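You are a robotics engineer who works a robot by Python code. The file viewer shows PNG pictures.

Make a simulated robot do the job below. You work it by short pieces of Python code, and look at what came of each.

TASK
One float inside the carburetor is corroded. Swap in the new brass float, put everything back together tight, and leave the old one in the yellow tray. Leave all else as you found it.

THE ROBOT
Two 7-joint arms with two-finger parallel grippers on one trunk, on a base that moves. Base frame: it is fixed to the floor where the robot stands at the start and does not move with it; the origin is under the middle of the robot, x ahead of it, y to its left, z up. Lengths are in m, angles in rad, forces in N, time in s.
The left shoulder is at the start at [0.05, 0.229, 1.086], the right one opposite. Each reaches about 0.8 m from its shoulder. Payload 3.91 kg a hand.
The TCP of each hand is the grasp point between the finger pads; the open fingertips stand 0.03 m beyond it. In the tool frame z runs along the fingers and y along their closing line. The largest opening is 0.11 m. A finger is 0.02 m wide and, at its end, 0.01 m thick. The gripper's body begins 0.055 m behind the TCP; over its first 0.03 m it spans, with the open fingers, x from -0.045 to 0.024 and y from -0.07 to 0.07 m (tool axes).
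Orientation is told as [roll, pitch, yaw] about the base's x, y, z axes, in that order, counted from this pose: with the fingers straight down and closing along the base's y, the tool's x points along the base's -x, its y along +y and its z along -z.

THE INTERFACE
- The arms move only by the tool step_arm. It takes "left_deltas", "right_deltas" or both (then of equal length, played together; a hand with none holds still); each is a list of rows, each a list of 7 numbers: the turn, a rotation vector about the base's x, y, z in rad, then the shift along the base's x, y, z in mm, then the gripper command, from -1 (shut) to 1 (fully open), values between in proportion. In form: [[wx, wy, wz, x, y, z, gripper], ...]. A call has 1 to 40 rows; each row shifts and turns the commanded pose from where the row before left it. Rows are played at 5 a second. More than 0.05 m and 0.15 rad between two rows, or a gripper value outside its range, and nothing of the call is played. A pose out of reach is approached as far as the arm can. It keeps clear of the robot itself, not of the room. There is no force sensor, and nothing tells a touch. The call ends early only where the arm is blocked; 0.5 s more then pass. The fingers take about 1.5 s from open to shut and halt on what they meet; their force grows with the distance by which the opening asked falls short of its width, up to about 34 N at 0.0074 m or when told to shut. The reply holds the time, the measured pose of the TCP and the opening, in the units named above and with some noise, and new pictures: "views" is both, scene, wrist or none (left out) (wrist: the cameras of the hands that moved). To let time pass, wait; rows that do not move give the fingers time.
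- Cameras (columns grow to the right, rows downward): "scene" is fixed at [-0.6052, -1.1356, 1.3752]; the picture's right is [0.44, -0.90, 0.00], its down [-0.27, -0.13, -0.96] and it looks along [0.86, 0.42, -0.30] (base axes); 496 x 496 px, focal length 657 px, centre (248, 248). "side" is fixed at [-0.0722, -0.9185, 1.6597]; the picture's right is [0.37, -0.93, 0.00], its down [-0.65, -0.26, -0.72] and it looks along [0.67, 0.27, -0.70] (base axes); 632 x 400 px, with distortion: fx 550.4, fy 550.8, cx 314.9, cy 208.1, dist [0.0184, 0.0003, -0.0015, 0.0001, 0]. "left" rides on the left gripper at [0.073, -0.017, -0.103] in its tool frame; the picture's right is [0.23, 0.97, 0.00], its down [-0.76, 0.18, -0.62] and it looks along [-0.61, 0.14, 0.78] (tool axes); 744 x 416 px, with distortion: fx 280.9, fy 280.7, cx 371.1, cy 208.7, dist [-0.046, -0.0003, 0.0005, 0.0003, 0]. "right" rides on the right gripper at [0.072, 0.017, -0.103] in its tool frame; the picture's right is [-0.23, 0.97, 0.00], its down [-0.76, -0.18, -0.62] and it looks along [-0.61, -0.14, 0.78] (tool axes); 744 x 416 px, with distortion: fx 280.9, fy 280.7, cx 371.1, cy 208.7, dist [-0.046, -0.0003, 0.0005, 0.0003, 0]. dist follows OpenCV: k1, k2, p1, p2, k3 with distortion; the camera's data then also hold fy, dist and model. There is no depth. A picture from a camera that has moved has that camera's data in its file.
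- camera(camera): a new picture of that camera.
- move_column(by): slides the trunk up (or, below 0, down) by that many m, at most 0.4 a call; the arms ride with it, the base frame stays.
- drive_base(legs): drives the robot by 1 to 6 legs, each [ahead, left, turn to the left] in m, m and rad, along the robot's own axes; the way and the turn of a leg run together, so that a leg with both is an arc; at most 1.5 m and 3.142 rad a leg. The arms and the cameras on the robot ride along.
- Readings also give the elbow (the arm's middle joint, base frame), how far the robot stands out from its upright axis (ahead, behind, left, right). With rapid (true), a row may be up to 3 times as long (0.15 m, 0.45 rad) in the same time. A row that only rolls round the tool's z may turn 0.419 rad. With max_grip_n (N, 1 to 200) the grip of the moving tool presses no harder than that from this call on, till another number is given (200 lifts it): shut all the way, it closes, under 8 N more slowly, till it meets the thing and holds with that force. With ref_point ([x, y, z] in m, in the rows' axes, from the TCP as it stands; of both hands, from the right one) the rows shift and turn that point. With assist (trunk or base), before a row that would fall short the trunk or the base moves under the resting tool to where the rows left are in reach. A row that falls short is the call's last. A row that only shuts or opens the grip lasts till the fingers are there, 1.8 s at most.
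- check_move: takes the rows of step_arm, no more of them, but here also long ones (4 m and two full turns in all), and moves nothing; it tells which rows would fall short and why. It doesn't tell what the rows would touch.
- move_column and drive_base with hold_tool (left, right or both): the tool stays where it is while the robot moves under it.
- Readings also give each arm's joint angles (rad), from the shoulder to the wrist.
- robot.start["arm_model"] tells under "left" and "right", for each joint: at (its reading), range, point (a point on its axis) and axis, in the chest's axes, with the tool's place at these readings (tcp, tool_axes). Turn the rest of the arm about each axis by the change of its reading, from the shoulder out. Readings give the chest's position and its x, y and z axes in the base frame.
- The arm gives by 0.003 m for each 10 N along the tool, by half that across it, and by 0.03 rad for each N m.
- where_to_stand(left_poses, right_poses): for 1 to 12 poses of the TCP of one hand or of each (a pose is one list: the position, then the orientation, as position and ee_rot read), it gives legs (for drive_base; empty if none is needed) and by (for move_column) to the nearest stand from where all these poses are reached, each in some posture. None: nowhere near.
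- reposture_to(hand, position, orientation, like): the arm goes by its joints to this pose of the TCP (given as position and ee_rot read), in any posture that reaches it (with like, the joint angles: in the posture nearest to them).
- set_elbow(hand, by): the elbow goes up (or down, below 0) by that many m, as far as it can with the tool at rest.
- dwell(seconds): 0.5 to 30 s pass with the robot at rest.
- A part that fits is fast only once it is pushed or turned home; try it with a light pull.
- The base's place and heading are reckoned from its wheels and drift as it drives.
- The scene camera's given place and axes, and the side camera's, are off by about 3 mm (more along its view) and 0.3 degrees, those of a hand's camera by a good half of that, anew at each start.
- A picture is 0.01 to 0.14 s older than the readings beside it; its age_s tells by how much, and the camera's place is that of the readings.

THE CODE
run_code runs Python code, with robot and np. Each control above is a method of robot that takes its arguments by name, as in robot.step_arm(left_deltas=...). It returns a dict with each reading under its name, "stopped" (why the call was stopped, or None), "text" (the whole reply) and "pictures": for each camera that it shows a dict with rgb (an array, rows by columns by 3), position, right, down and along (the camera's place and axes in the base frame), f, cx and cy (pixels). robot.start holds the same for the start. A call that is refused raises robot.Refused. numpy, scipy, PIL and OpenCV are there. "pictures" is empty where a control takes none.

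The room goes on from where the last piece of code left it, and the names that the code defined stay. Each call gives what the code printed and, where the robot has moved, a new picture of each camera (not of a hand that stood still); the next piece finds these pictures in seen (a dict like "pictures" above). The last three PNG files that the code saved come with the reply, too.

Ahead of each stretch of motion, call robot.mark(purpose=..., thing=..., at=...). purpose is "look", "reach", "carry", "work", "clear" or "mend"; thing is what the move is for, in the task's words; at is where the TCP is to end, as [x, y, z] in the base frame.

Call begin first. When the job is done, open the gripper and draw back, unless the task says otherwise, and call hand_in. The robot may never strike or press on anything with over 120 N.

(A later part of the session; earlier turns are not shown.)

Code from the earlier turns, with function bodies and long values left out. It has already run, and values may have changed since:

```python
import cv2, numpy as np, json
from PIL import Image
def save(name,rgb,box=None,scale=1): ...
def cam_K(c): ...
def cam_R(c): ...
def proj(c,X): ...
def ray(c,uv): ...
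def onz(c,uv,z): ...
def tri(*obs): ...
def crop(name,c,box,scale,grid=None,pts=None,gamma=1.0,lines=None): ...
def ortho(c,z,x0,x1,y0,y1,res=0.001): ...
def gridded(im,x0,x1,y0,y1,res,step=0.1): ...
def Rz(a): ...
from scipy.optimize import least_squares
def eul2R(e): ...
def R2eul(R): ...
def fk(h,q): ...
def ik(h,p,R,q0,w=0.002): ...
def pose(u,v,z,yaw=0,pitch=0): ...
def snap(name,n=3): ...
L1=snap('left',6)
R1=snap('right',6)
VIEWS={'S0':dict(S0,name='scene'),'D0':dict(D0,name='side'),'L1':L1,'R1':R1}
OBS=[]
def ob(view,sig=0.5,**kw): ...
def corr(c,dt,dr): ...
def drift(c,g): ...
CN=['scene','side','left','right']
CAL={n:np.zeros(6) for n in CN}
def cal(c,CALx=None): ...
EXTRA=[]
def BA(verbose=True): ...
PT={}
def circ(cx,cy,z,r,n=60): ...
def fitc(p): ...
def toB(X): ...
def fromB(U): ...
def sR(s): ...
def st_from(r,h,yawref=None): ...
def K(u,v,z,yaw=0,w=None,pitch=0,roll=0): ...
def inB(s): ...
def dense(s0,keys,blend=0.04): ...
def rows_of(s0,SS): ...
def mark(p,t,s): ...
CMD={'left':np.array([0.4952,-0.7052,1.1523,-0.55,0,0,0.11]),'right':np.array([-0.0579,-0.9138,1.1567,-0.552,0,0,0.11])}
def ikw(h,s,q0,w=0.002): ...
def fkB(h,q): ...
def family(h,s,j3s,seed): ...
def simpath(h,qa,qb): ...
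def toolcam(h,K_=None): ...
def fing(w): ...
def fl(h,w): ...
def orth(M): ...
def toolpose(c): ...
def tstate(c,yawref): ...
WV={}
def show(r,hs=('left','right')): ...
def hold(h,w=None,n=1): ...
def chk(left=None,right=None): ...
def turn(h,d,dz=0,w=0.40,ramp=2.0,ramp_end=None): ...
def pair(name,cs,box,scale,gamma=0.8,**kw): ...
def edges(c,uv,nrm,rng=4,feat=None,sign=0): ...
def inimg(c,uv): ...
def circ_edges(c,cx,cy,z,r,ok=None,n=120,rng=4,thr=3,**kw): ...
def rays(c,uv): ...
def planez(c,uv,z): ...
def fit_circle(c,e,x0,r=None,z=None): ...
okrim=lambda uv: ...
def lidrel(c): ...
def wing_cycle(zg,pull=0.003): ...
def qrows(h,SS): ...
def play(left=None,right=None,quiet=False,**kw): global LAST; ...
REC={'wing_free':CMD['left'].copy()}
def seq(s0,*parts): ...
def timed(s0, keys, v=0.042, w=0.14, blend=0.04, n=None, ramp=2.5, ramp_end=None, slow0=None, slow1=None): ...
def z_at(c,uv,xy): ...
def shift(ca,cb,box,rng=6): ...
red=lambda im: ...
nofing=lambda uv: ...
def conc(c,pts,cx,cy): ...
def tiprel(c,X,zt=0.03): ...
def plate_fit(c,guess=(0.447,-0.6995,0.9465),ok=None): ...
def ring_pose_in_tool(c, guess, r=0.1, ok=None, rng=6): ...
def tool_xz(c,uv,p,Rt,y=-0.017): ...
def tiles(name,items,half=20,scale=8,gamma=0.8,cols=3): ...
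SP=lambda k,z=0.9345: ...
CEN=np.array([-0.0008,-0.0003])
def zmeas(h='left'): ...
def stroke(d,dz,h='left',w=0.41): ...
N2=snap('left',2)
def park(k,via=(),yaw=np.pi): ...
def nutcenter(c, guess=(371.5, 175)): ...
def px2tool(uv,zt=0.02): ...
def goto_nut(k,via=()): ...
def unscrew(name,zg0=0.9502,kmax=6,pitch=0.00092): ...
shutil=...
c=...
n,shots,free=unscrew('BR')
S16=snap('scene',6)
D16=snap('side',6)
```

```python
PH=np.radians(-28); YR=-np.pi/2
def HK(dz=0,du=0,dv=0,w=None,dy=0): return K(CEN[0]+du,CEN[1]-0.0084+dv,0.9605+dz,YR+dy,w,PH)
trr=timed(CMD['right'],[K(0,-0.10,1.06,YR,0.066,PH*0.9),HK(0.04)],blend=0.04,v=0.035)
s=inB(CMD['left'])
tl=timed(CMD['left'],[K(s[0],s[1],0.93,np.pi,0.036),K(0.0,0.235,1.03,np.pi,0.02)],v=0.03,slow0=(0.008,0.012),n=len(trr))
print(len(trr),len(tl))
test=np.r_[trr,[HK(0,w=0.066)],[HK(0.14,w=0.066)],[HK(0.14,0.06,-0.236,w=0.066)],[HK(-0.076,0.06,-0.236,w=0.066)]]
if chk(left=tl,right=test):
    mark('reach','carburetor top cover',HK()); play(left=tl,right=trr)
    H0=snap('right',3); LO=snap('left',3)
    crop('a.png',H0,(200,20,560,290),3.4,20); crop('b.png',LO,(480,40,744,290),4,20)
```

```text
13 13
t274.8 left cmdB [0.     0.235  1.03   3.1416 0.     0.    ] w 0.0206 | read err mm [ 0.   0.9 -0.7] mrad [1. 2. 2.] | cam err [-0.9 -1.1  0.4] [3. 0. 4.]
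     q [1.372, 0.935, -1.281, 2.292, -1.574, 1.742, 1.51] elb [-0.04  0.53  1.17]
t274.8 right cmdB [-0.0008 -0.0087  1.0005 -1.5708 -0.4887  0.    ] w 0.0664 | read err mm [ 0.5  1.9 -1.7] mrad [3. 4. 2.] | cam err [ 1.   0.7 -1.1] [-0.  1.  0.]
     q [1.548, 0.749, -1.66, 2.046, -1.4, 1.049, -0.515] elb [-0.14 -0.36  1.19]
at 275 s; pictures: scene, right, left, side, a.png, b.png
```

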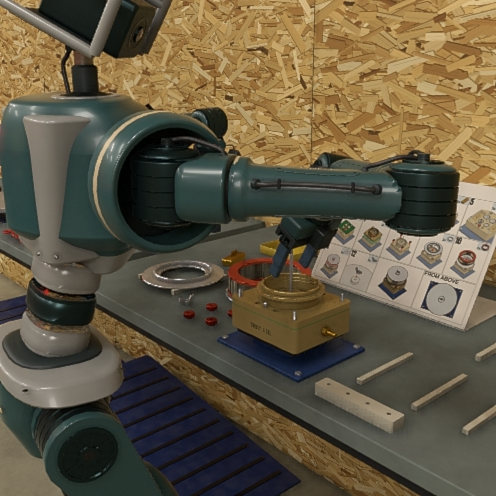

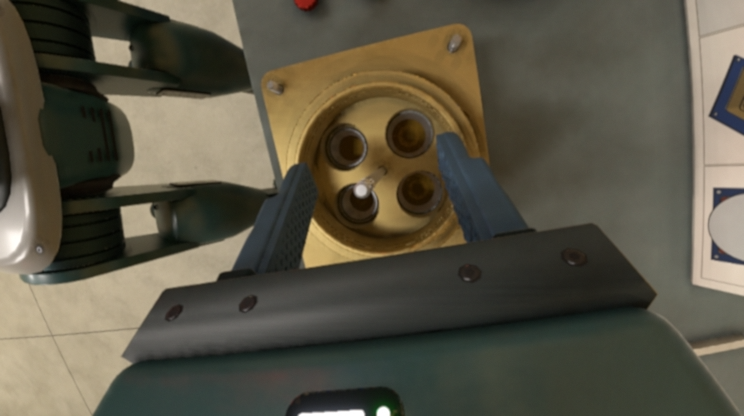

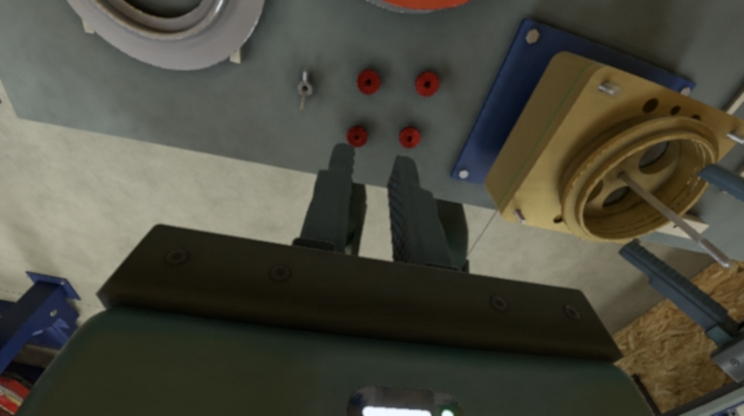

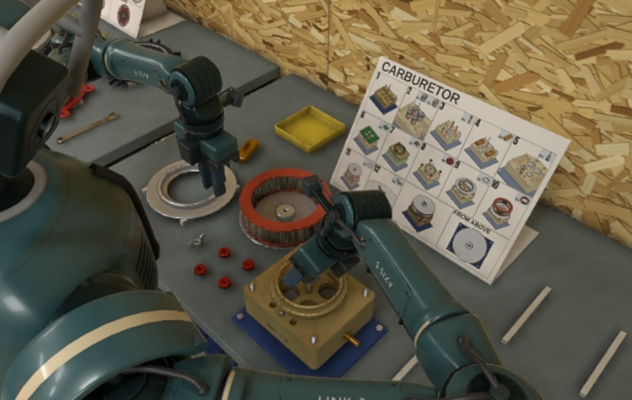

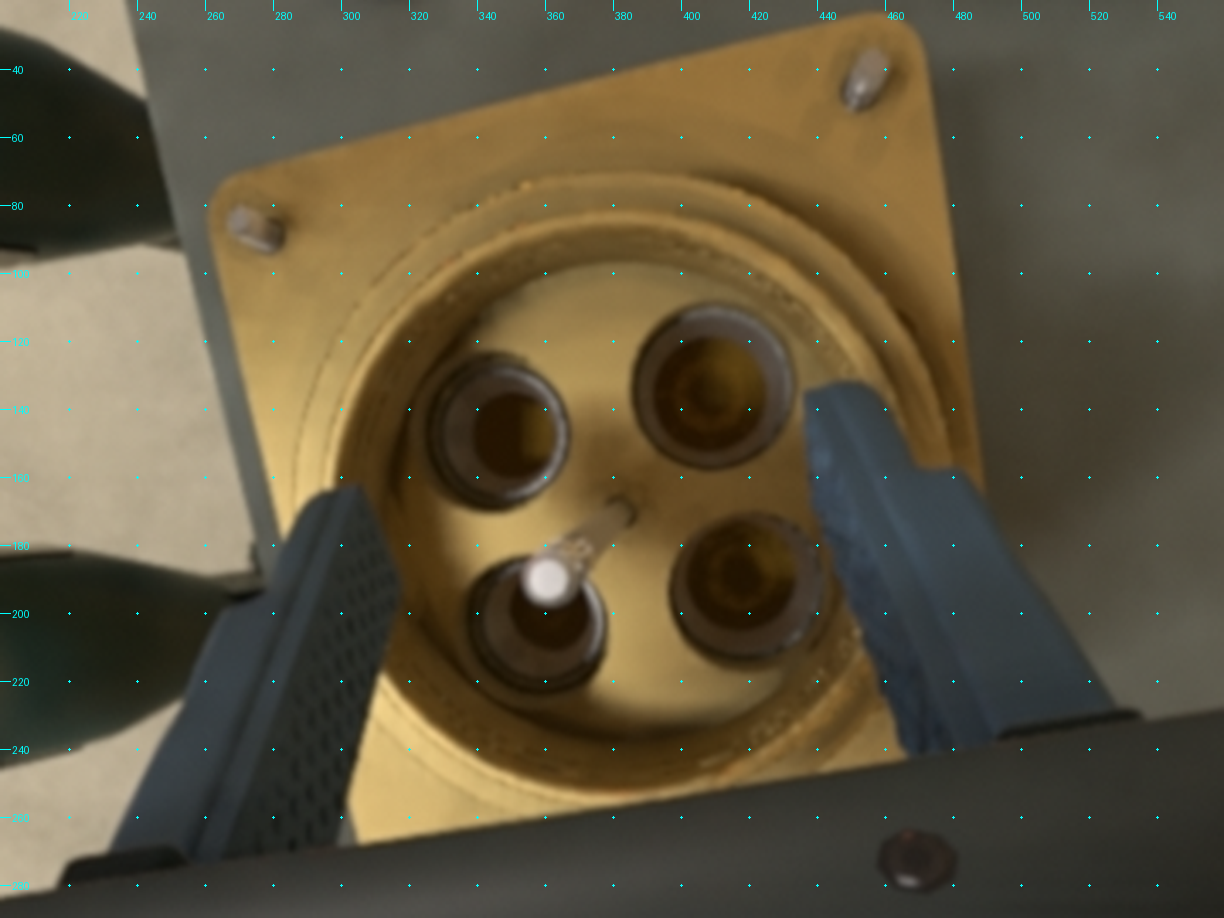

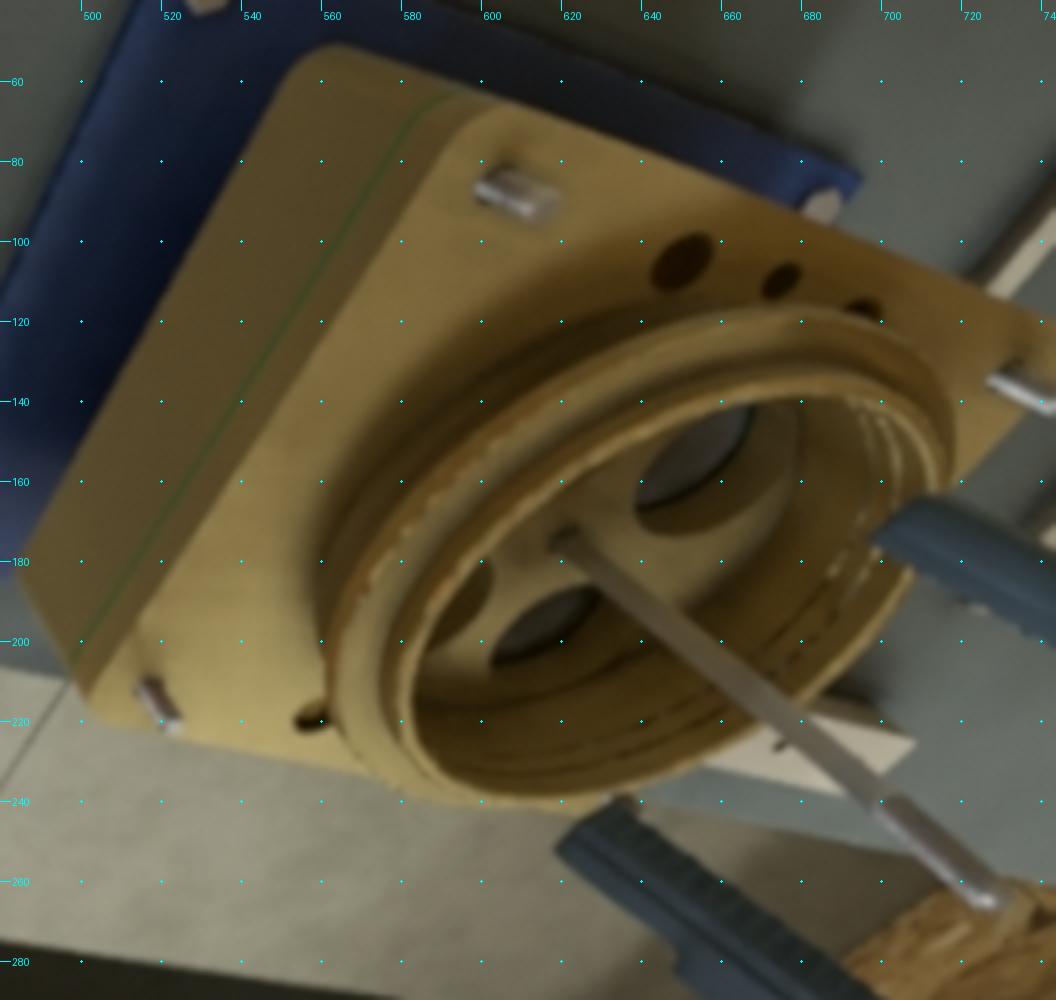

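```python
cH=cal(H0)
tiles('a.png',[(H0,proj(cH,PT[k])) for k in ('tip','foot','sBL','sFL')]+[(LO,proj(cal(LO),PT[k])) for k in ('tip','sBL')],half=15,scale=13)
crop('b.png',H0,(270,110,490,230),5.5,10,lines=fl('right',0.0664),gamma=0.7)
```

```text
at 275 s; pictures: a.png, b.png
```

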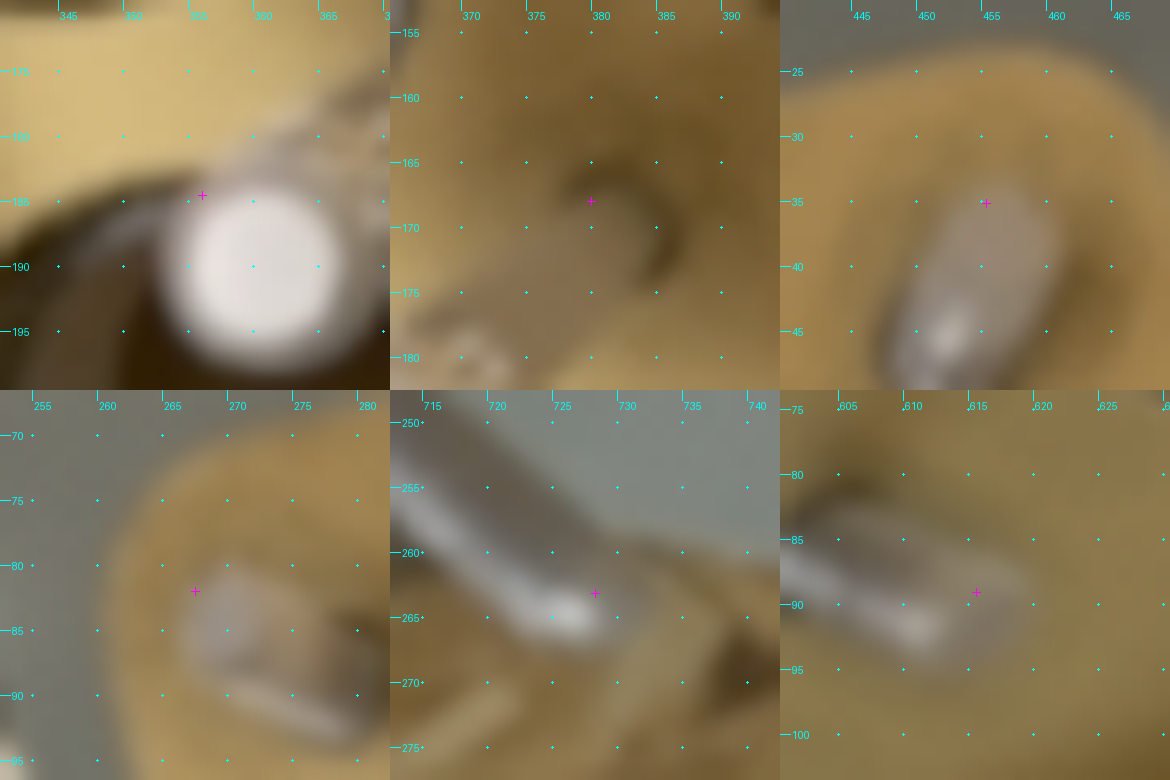

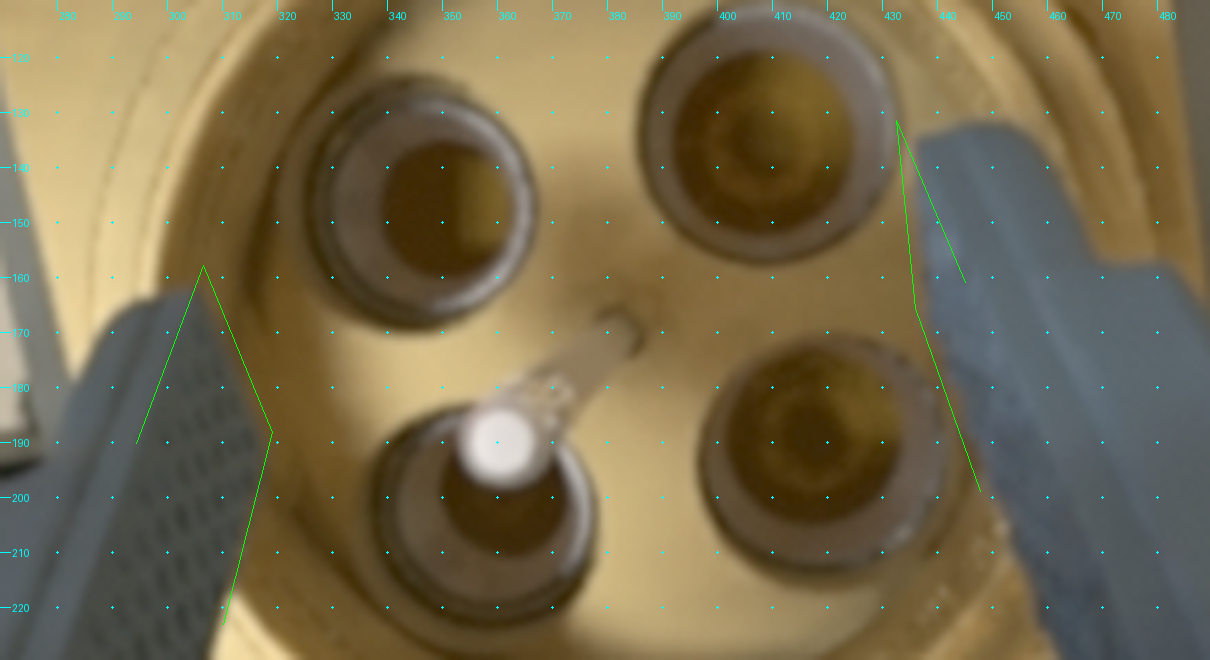

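```python
sl=[(177.5,257.5),(280,273),(499,304),(572,313.5)]; sr=[(174,312.5),(248,304),(469.5,272.5),(574.5,257)]
tiles('a.png',[(L1,p) for p in sl]+[(R1,p) for p in sr],half=17,scale=9,gamma=0.6,cols=4)
tiles('b.png',[(L1,(264,127)),(L1,(264,160)),(L1,(476,173)),(L1,(461,200)),(R1,(269,172)),(R1,(282,199)),(R1,(481,126)),(R1,(481,161))],half=12,scale=12,gamma=0.7,cols=4)
```

```text
at 275 s; pictures: a.png, b.png
```

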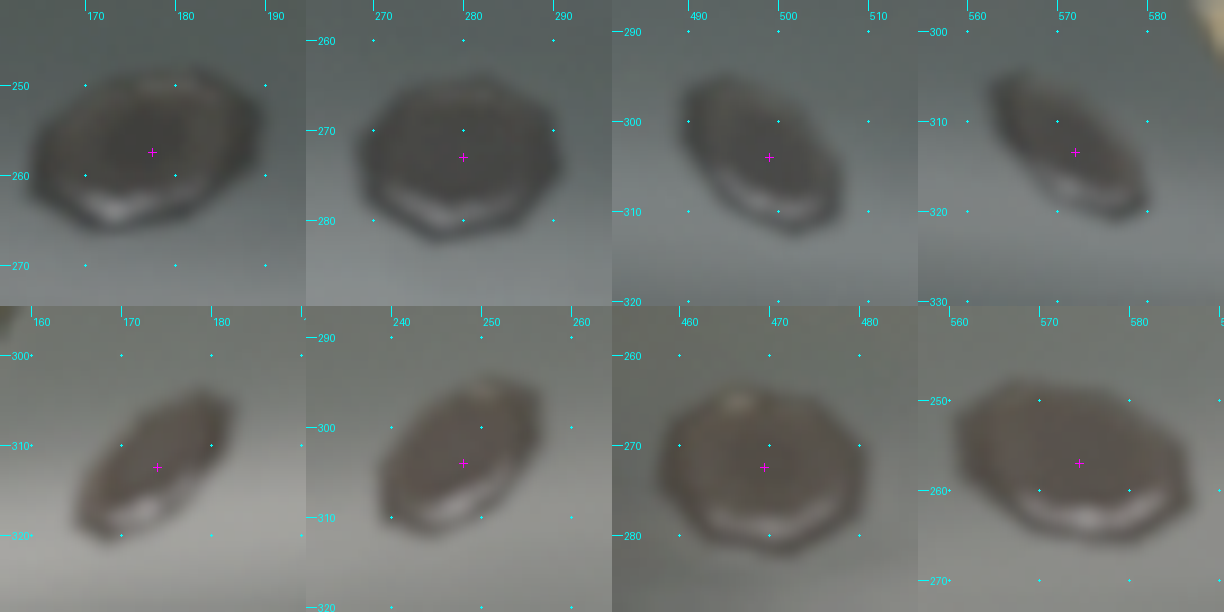

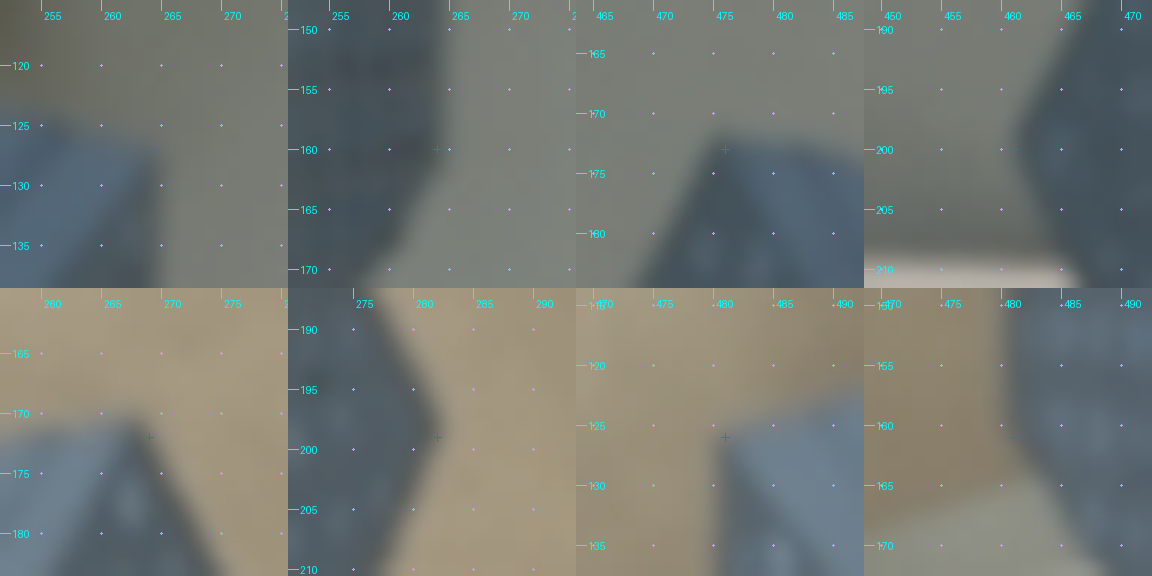

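```python
SYM=[[(176.8,257.2),(571.4,312.8),(173.8,312.4),(573.7,256.9)],[(279.5,273),(498.2,303.7),(247.8,303.3),(469.3,272.8)],
     [(264.8,127),(474.8,171.2),(268.2,170.2),(480,125.3)],[(264.3,160.5),(460.8,199.7),(282.6,198.5),(480.5,160.5)]]
MY=np.array([1,-1,1.])
def symres(K_,Pn,ret=False):
    cs=[toolcam('left',K_),toolcam('right',K_)]; out=[];Xs=[]
    for S,sg in zip(SYM,(.4,.4,.5,.8)):
        A_=np.zeros((3,3));b=np.zeros(3)
        for i,uv in enumerate(S):
            o,v=ray(cs[i//2],uv)
            if i%2==0: o,v=o*MY,v*MY
            M=np.eye(3)-np.outer(v,v); A_+=M; b+=M@o
        X=np.linalg.solve(A_,b); Xs.append(X)
        for i,uv in enumerate(S): out.append((proj(cs[i//2],X*MY if i%2==0 else X)-uv)/sg)
    return (np.array(Xs),np.array(out)) if ret else np.ravel(out)
EXTRA[2:]=[symres]
VIEWS.update(H0=H0,LO=LO,N2=N2)
ob('H0',tip=(360.3,190),foot=(381.3,171),sBL=(456.6,38),sFL=(269.5,84.6)); ob('LO',sig=0.8,tip=(729.5,264),sBL=(616.3,90.7)); ob('N2',sBL=(371.3,177.7))
import inspect
src=inspect.getsource(BA) if False else None
def BA(verbose=True):
    names=sorted({o[1] for o in OBS}); X0=[]
    for k in names:
        oo=[(cal(VIEWS[o[0]]),o[2]) for o in OBS if o[1]==k]; X0.append(PT[k] if k in PT else tri(*oo)[0])
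    wv=[v for v in VIEWS if VIEWS[v]['name'] in('left','right') and any(o[0]==v for o in OBS)]
    x0=np.r_[np.concatenate([CAL[n] for n in CN]),CAL['g'],np.zeros(6*len(wv)),np.ravel(X0)]
    def unpack(x):
        K={n:x[6*i:6*i+6] for i,n in enumerate(CN)}; K['g']=x[24:27]
        return K,{v:x[27+6*i:33+6*i] for i,v in enumerate(wv)},dict(zip(names,x[27+6*len(wv):].reshape(-1,3)))
    def f(x,ret=False):
        K,W,Pn=unpack(x); res=[]; det=[]
        for v in VIEWS:
            oo=[o for o in OBS if o[0]==v]
            if not oo: continue
            c=cal(VIEWS[v],K)
            if v in W: c=corr(c,W[v][:3],W[v][3:])
            e=np.atleast_2d(proj(c,[Pn[o[1]] for o in oo]))-np.array([o[2] for o in oo])
            res.append((e/np.array([o[3] for o in oo])[:,None]).ravel()); det.append((v,np.abs(e).max().round(1),(W[v]*1000).round(1) if v in W else ''))
        for n in CN: res.append(K[n]/((1 if n in('scene','side') else .55)*np.array([.002,.002,.004,.0035,.0035,.0035])))
        res.append(K['g']/[.01,.01,.02])
        for v in W: res.append(W[v]/np.array([.0007]*3+[.0015]*3))
        for g in EXTRA: res.append(np.ravel(g(K,Pn)))
        return det if ret else np.concatenate(res)
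    s=least_squares(f,x0,x_scale=0.001,loss='soft_l1',f_scale=2,max_nfev=25)
    K,W,Pn=unpack(s.x); CAL.update({k:v.copy() for k,v in K.items()}); PT.update({k:v.copy() for k,v in Pn.items()})
    if verbose:
        for d in f(s.x,True): print(*d)
        for k in CAL: print(k,(CAL[k]*1000).round(1))
BA(); print(symres(CAL,PT,True)[0]*1000, np.abs(symres(CAL,PT)).max())
for k in ('sBL','sFL','nutF','sBR','foot','tip','B1n','B2f'): print(k,toB(PT[k]))
print('N2 check',px2tool((371.3,177.7),0.9502-0.9332)*1000)
cH=cal(H0); X=onz(cH,(381.3,171),PT['foot'][2]); print('foot rel',tiprel(H0,X)[0]*1000, 'tip rel', tiprel(H0,onz(cH,(360.3,190),PT['tip'][2]))[0]*1000)
e=circ_edges(cH,*X[:2],0.951,0.050,lambda uv:(uv[:,1]<125)|(uv[:,1]>235),rng=3); print(fit_circle(cH,e,[X[0],X[1],0.05],z=0.951),X)
```

```text
S0 0.9 
D0 0.7 
L1 0.4 [-0.1  0.3 -0.6  0.7 -2.   0.6]
R1 0.8 [ 0.4  0.   0.2 -0.4  0.6 -0.8]
L2 0.4 [-0.5  0.5  0.4  0.2  0.4  0.5]
R2 0.7 [ 0.   0.7  0.2 -1.6  0.1 -0.5]
R3 0.3 [-0.3 -0.  -0.1 -0.  -0.3 -0.4]
L10 0.4 [-0.  -0.2  0.3  0.1 -0.3  0.6]
N0 0.6 [-0.1 -0.  -0.2 -0.4 -0.5 -0.3]
BHI 0.5 [-0.1 -0.9 -0.4  1.6 -0.2  0.1]
L16 0.3 [ 0.4 -0.4  0.2  0.2  0.7  0.1]
L17 0.3 [ 0.4  0.4  0.5 -0.9  0.5 -0. ]
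L12 0.1 [-0.1  0.4  0.  -0.2 -0.  -0. ]
H0 0.3 [-0.5 -0.7 -0.3  0.5  0.1 -0.1]
LO 0.4 [-0.2 -0.3  0.1  0.4 -0.2 -0.1]
N2 0.1 [ 0.3 -0.4 -0.   0.3  0.2  0. ]
scene [-0.4  0.2  0.1 -5.5  0.5  2.5]
side [ 0.4 -0.8 -2.1 -1.9  0.2 -3.9]
left [ 0.2 -0.5  0.5  2.7 -1.2  0.7]
right [-1.4 -0.9  0.9 -1.4  2.1 -1.5]
g [1.2 2.5 3.2]
[[ 23.8562  45.1221 -65.4755]
 [ 23.8708  24.7618 -65.4793]
 [ 10.115   55.048   27.7896]
 [ -8.9927  55.2488  27.4501]] 1.0448122234257085
sBL [0.0614 0.0712 0.9335]
sFL [-0.0625  0.0715  0.9335]
nutF [-0.0635 -0.0727  0.9332]
sBR [ 0.0613 -0.0723  0.9334]
foot [-0.0007 -0.0003  0.9194]
tip [-0.0008 -0.0002  1.0276]
B1n [-0.0161 -0.1805  0.8317]
B2f [ 0.1327 -0.2904  0.8316]
N2 check [ 0.0592  0.1066 17.    ]
foot rel [ 0.8015  7.4092 53.4975] tip rel [  0.5668   7.0887 -54.7081]
(array([ 0.4459, -0.7002,  0.0508]), np.float64(0.09660106817796499)) [ 0.4459 -0.7006  0.9194]
at 275 s; pictures: none, as the robot has not moved
```

```python
OFF=dict(du=-0.0007,dv=-0.0014)
play(right=timed(CMD['right'],[HK(0.025,**OFF),HK(0.001,**OFF)],v=0.011,ramp=1.5,blend=0.005))
H1=snap('right',2); X=onz(cal(H1),(378,186),0.9194)
play(right=hold('right',0.095)); H2=snap('right',3); REC['horn_home']=CMD['right'].copy()
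LO2=snap('left',2)
pair('a.png',[H1,H2],(235,0,520,290),2.2); crop('b.png',LO2,(480,40,744,290),4,20)
```

```text
t276.3 right cmdB [-0.0015 -0.0101  0.9615 -1.5708 -0.4887  0.    ] w 0.0664 | read err mm [-0.2  0.1  0.4] mrad [2. 2. 2.] | cam err [0.5 0.4 0.2] [1. 1. 0.]
     q [1.473, 0.747, -1.703, 2.028, -1.482, 0.991, -0.532] elb [-0.14 -0.36  1.18]
t281.4 right cmdB [-0.0015 -0.0101  0.9615 -1.5708 -0.4887  0.    ] w 0.0821 | read err mm [1.  0.6 0.6] mrad [4. 2. 4.] | cam err [1.1 0.5 0.1] [1. 1. 2.]
     q [1.473, 0.747, -1.703, 2.028, -1.484, 0.991, -0.532] elb [-0.14 -0.36  1.18]
at 284 s; pictures: scene, right, side, a.png, b.png
```

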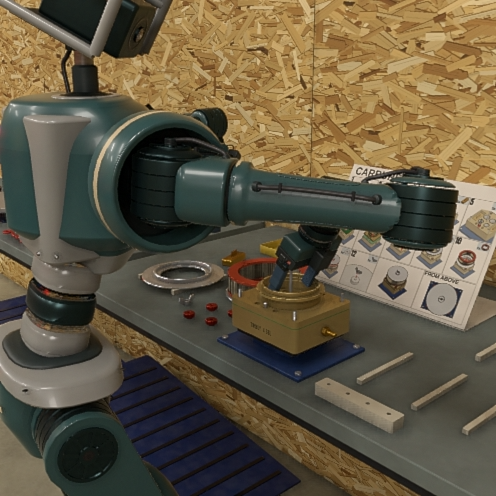

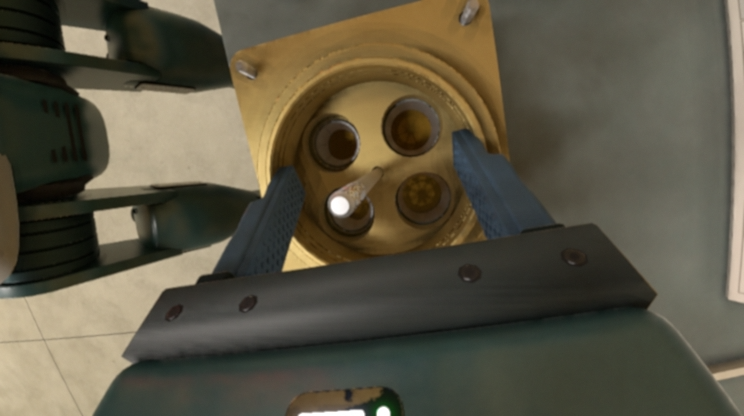

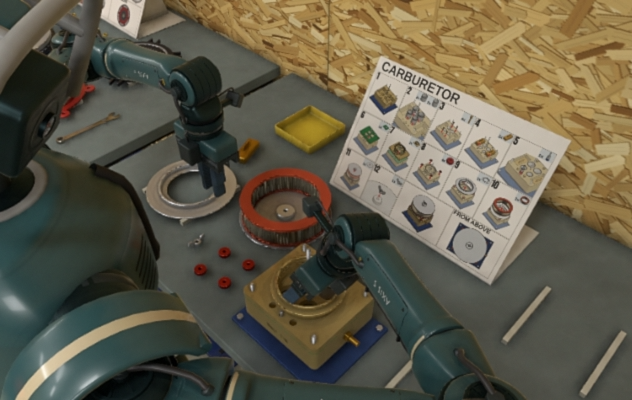

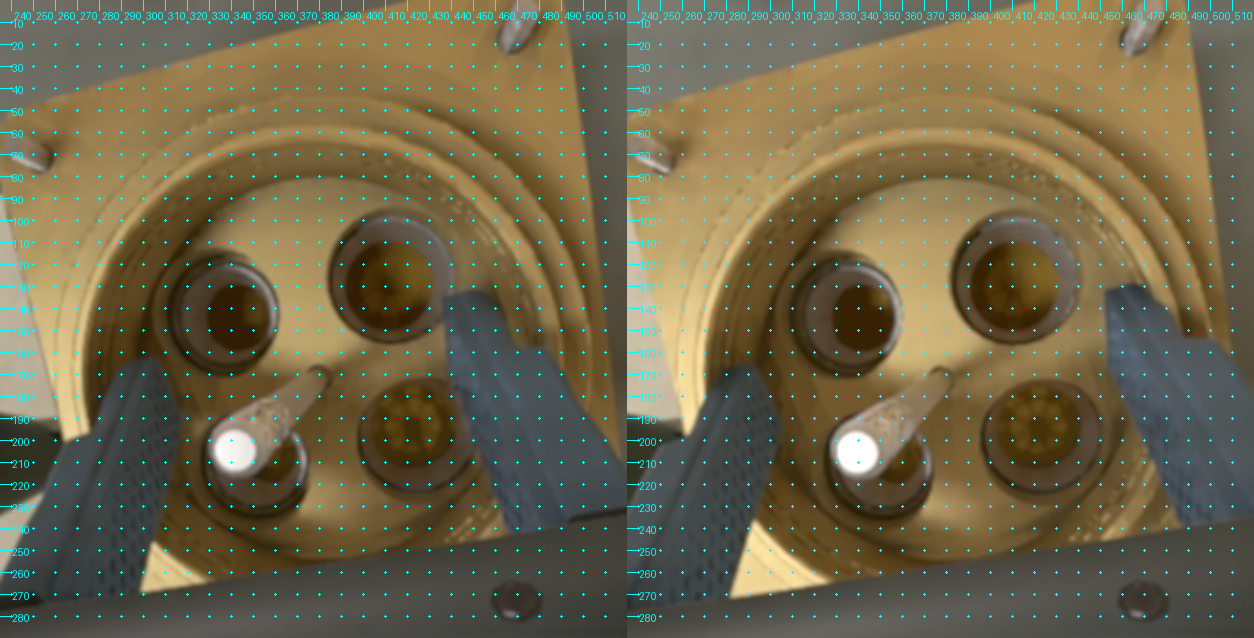

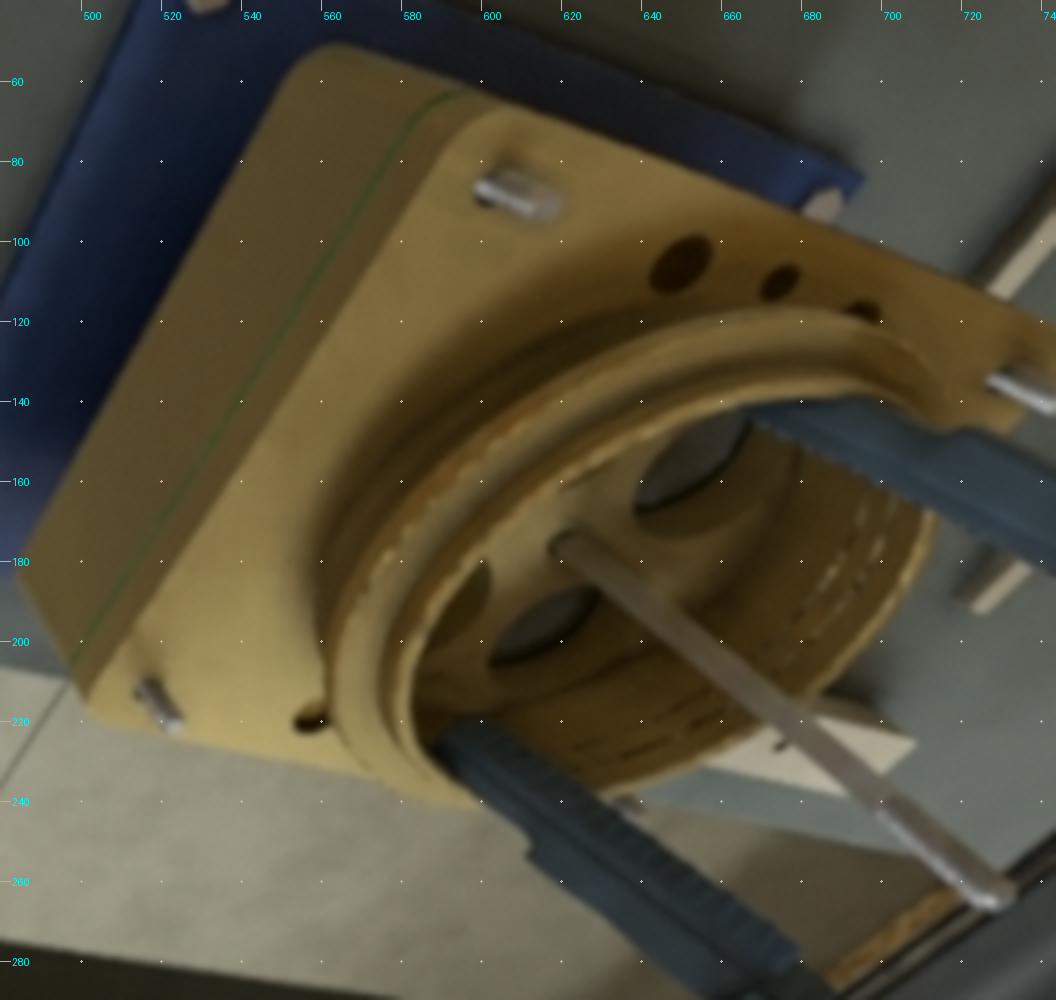

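```python
mark('carry','carburetor top cover',HK(-0.0757,0.06,-0.236))
s=CMD['right'].copy(); s[2]+=0.008
play(right=timed(CMD['right'],[s],v=0.003,ramp=1))
H3=snap('right',2); LO3=snap('left',2); S17=snap('scene',2)
print(shift(H2,H3,(310,40,440,90)),shift(H2,H3,(245,130,275,190)))
pair('a.png',[H2,H3],(235,0,520,290),2.2); crop('b.png',LO3,(480,40,744,290),4,20); pair('c.png',[S16,S17],(225,255,355,345),4.8,gamma=0.9)
```

```text
t285.2 right cmdB [-0.0015 -0.0101  0.9695 -1.5708 -0.4887  0.    ] w 0.0821 | read err mm [ 0.1  0.7 -4.1] mrad [1. 3. 3.] | cam err [-0.1  0.3 -3.8] [2. 3. 2.]
     q [1.482, 0.747, -1.698, 2.033, -1.48, 1.0, -0.525] elb [-0.15 -0.36  1.18]
(array([ 0.01, -0.04]), 0.99) (array([ 0.14, -0.69]), 0.99)
at 288 s; pictures: scene, right, side, a.png, b.png, c.png
```

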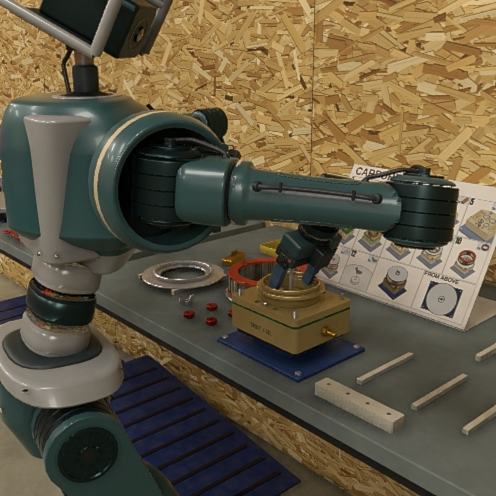

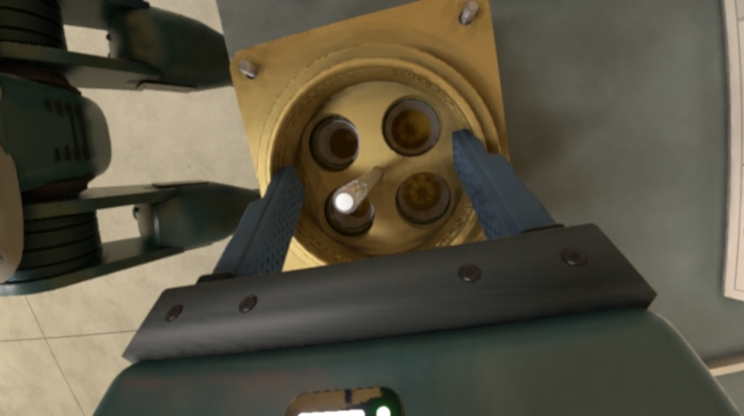

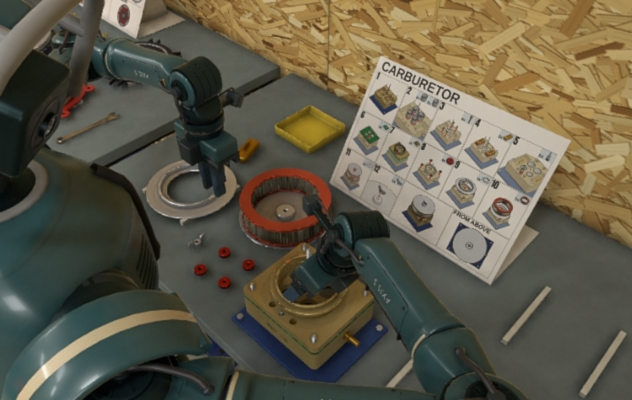

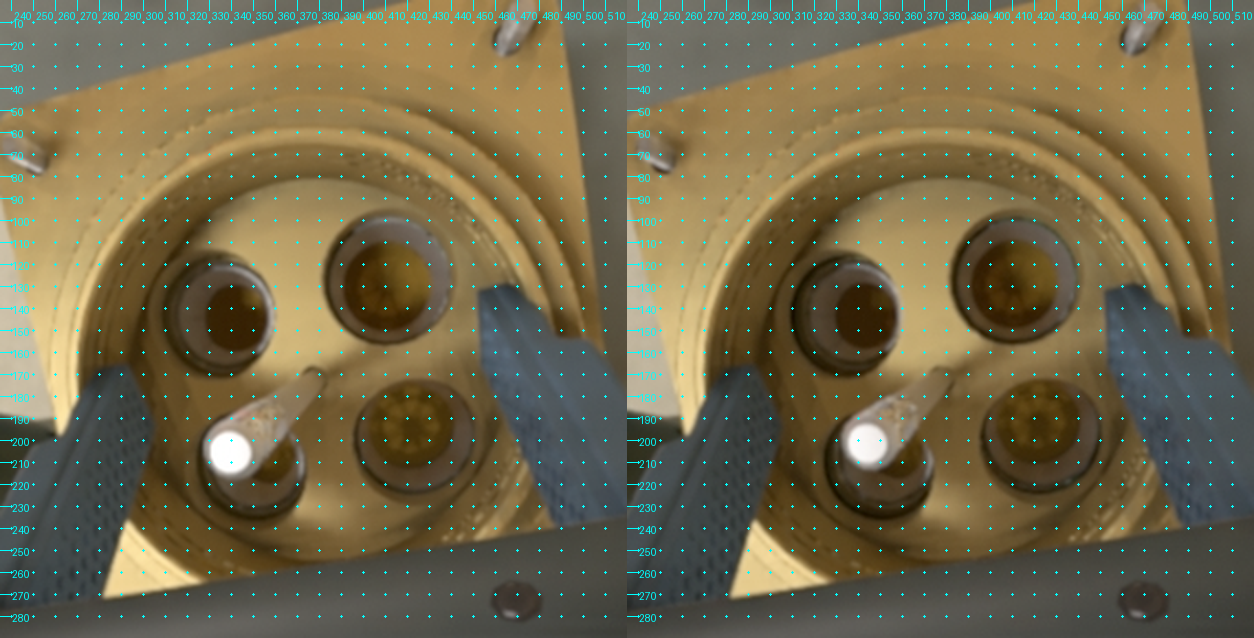

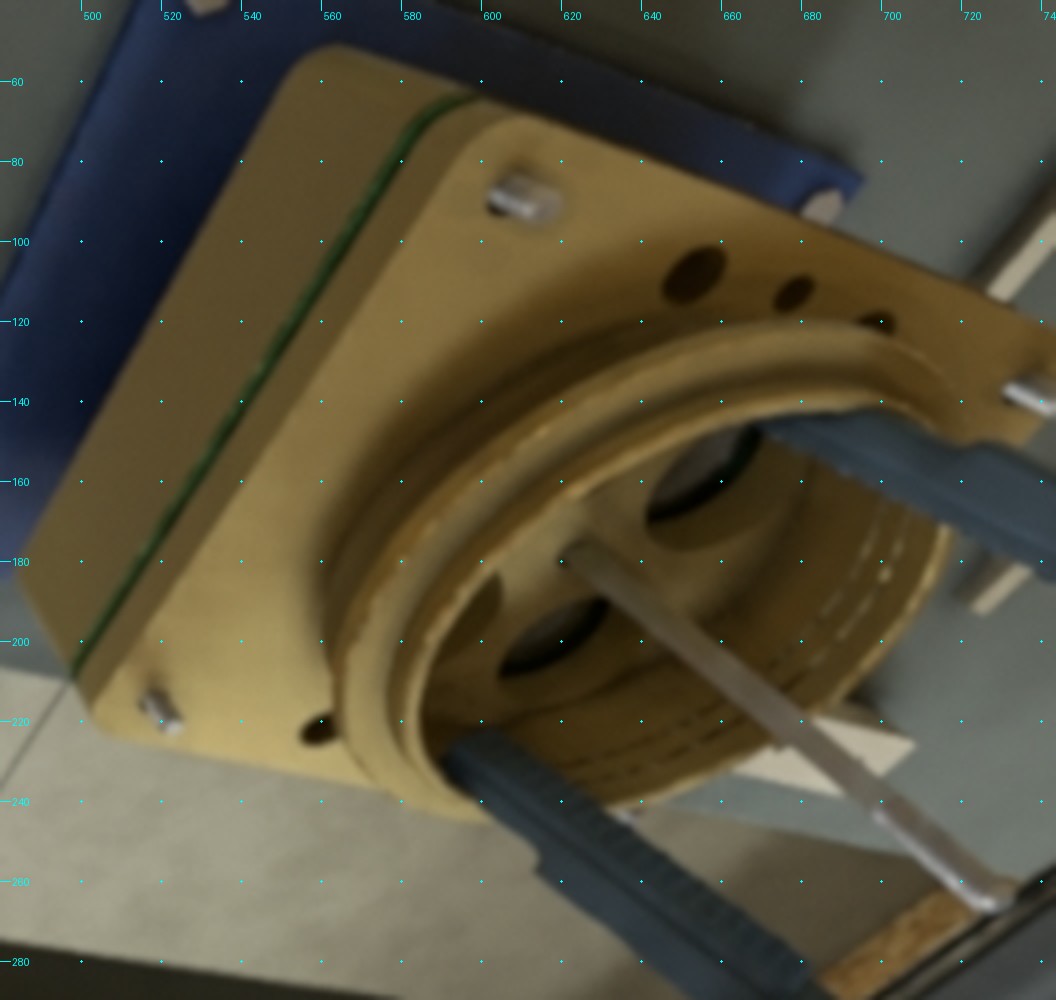

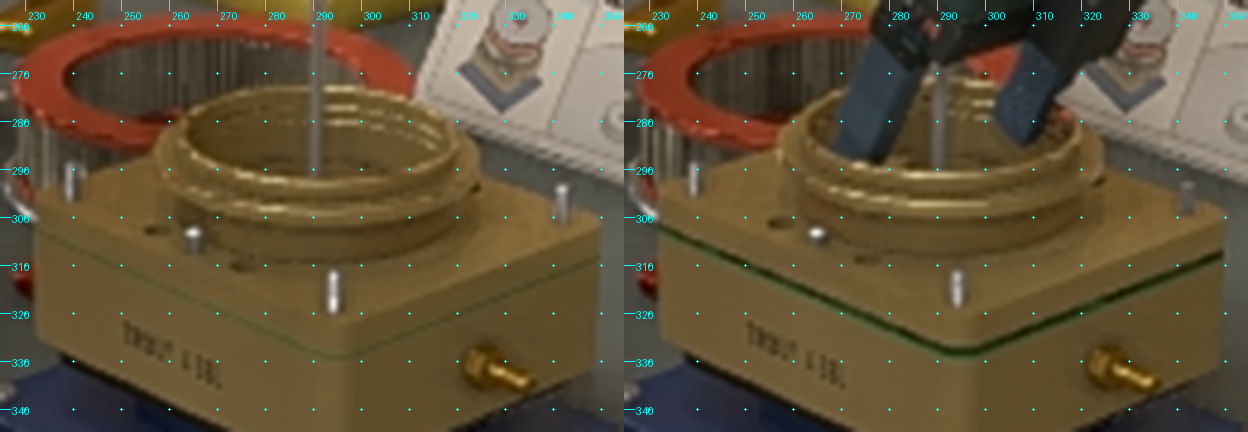

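```python
LIFT=[(CMD['right'].copy(),H3)]
ok=True
for dz,v in ((0.03,0.007),(0.05,0.014),(0.025,0.007),(0.025,0.008)):
    s=CMD['right'].copy(); s[2]+=dz
    play(right=timed(CMD['right'],[s],v=v,ramp=1.3)); c=WV['right']; LIFT.append((CMD['right'].copy(),c))
    d,q=shift(H3,c,(310,40,440,90)); ez=zmeas('right')-CMD['right'][2]; print(d,q,round(ez*1000,1))
    if np.abs(d).max()>1.0 or ez<-0.0075: ok=False; break
H4=snap('right',3); LO4=snap('left',2); S18=snap('scene',3); print(ok)
Image.fromarray(np.concatenate([c['rgb'][0:290,235:520] for _,c in LIFT[1:]],1)).save('a.png')
crop('b.png',LO4,(480,40,744,290),4,20); crop('c.png',S18,(215,205,365,345),7,10,gamma=0.9)
```

```text
t291.2 right cmdB [-0.0015 -0.0101  0.9995 -1.5708 -0.4887  0.    ] w 0.0821 | read err mm [ 0.   1.6 -2.7] mrad [1. 3. 2.] | cam err [ 0.7  1.  -2.3] [-1.  1.  2.]
     q [1.532, 0.756, -1.651, 2.051, -1.414, 1.056, -0.513] elb [-0.15 -0.36  1.19]
[-0.15 -0.06] 0.97 -2.5
t293.0 right cmdB [-0.0015 -0.0101  1.0495 -1.5708 -0.4887  0.    ] w 0.0821 | read err mm [ 0.3  2.  -3.8] mrad [3. 3. 3.] | cam err [ 1.2  1.6 -2.3] [2. 2. 1.]
     q [1.618, 0.759, -1.59, 2.061, -1.316, 1.129, -0.492] elb [-0.15 -0.36  1.22]
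[-0.23 -0.13] 0.95 -3.2
t294.7 right cmdB [-0.0015 -0.0101  1.0745 -1.5708 -0.4887  0.    ] w 0.0821 | read err mm [ 0.9 -0.3 -1.6] mrad [2. 3. 2.] | cam err [ 0.9  0.6 -1.6] [2. 3. 2.]
     q [1.656, 0.759, -1.55, 2.051, -1.26, 1.178, -0.489] elb [-0.15 -0.36  1.23]
[-0.1  -0.15] 0.95 -1.6
t296.4 right cmdB [-0.0015 -0.0101  1.0995 -1.5708 -0.4887  0.    ] w 0.0821 | read err mm [ 0.8 -0.4 -3.1] mrad [2. 3. 2.] | cam err [ 0.5  0.8 -1.8] [-0.  4. -0.]
     q [1.695, 0.754, -1.511, 2.037, -1.208, 1.222, -0.478] elb [-0.15 -0.36  1.23]
[-0.2  -0.11] 0.95 -2.6
True
at 300 s; pictures: scene, right, side, a.png, b.png, c.png
```

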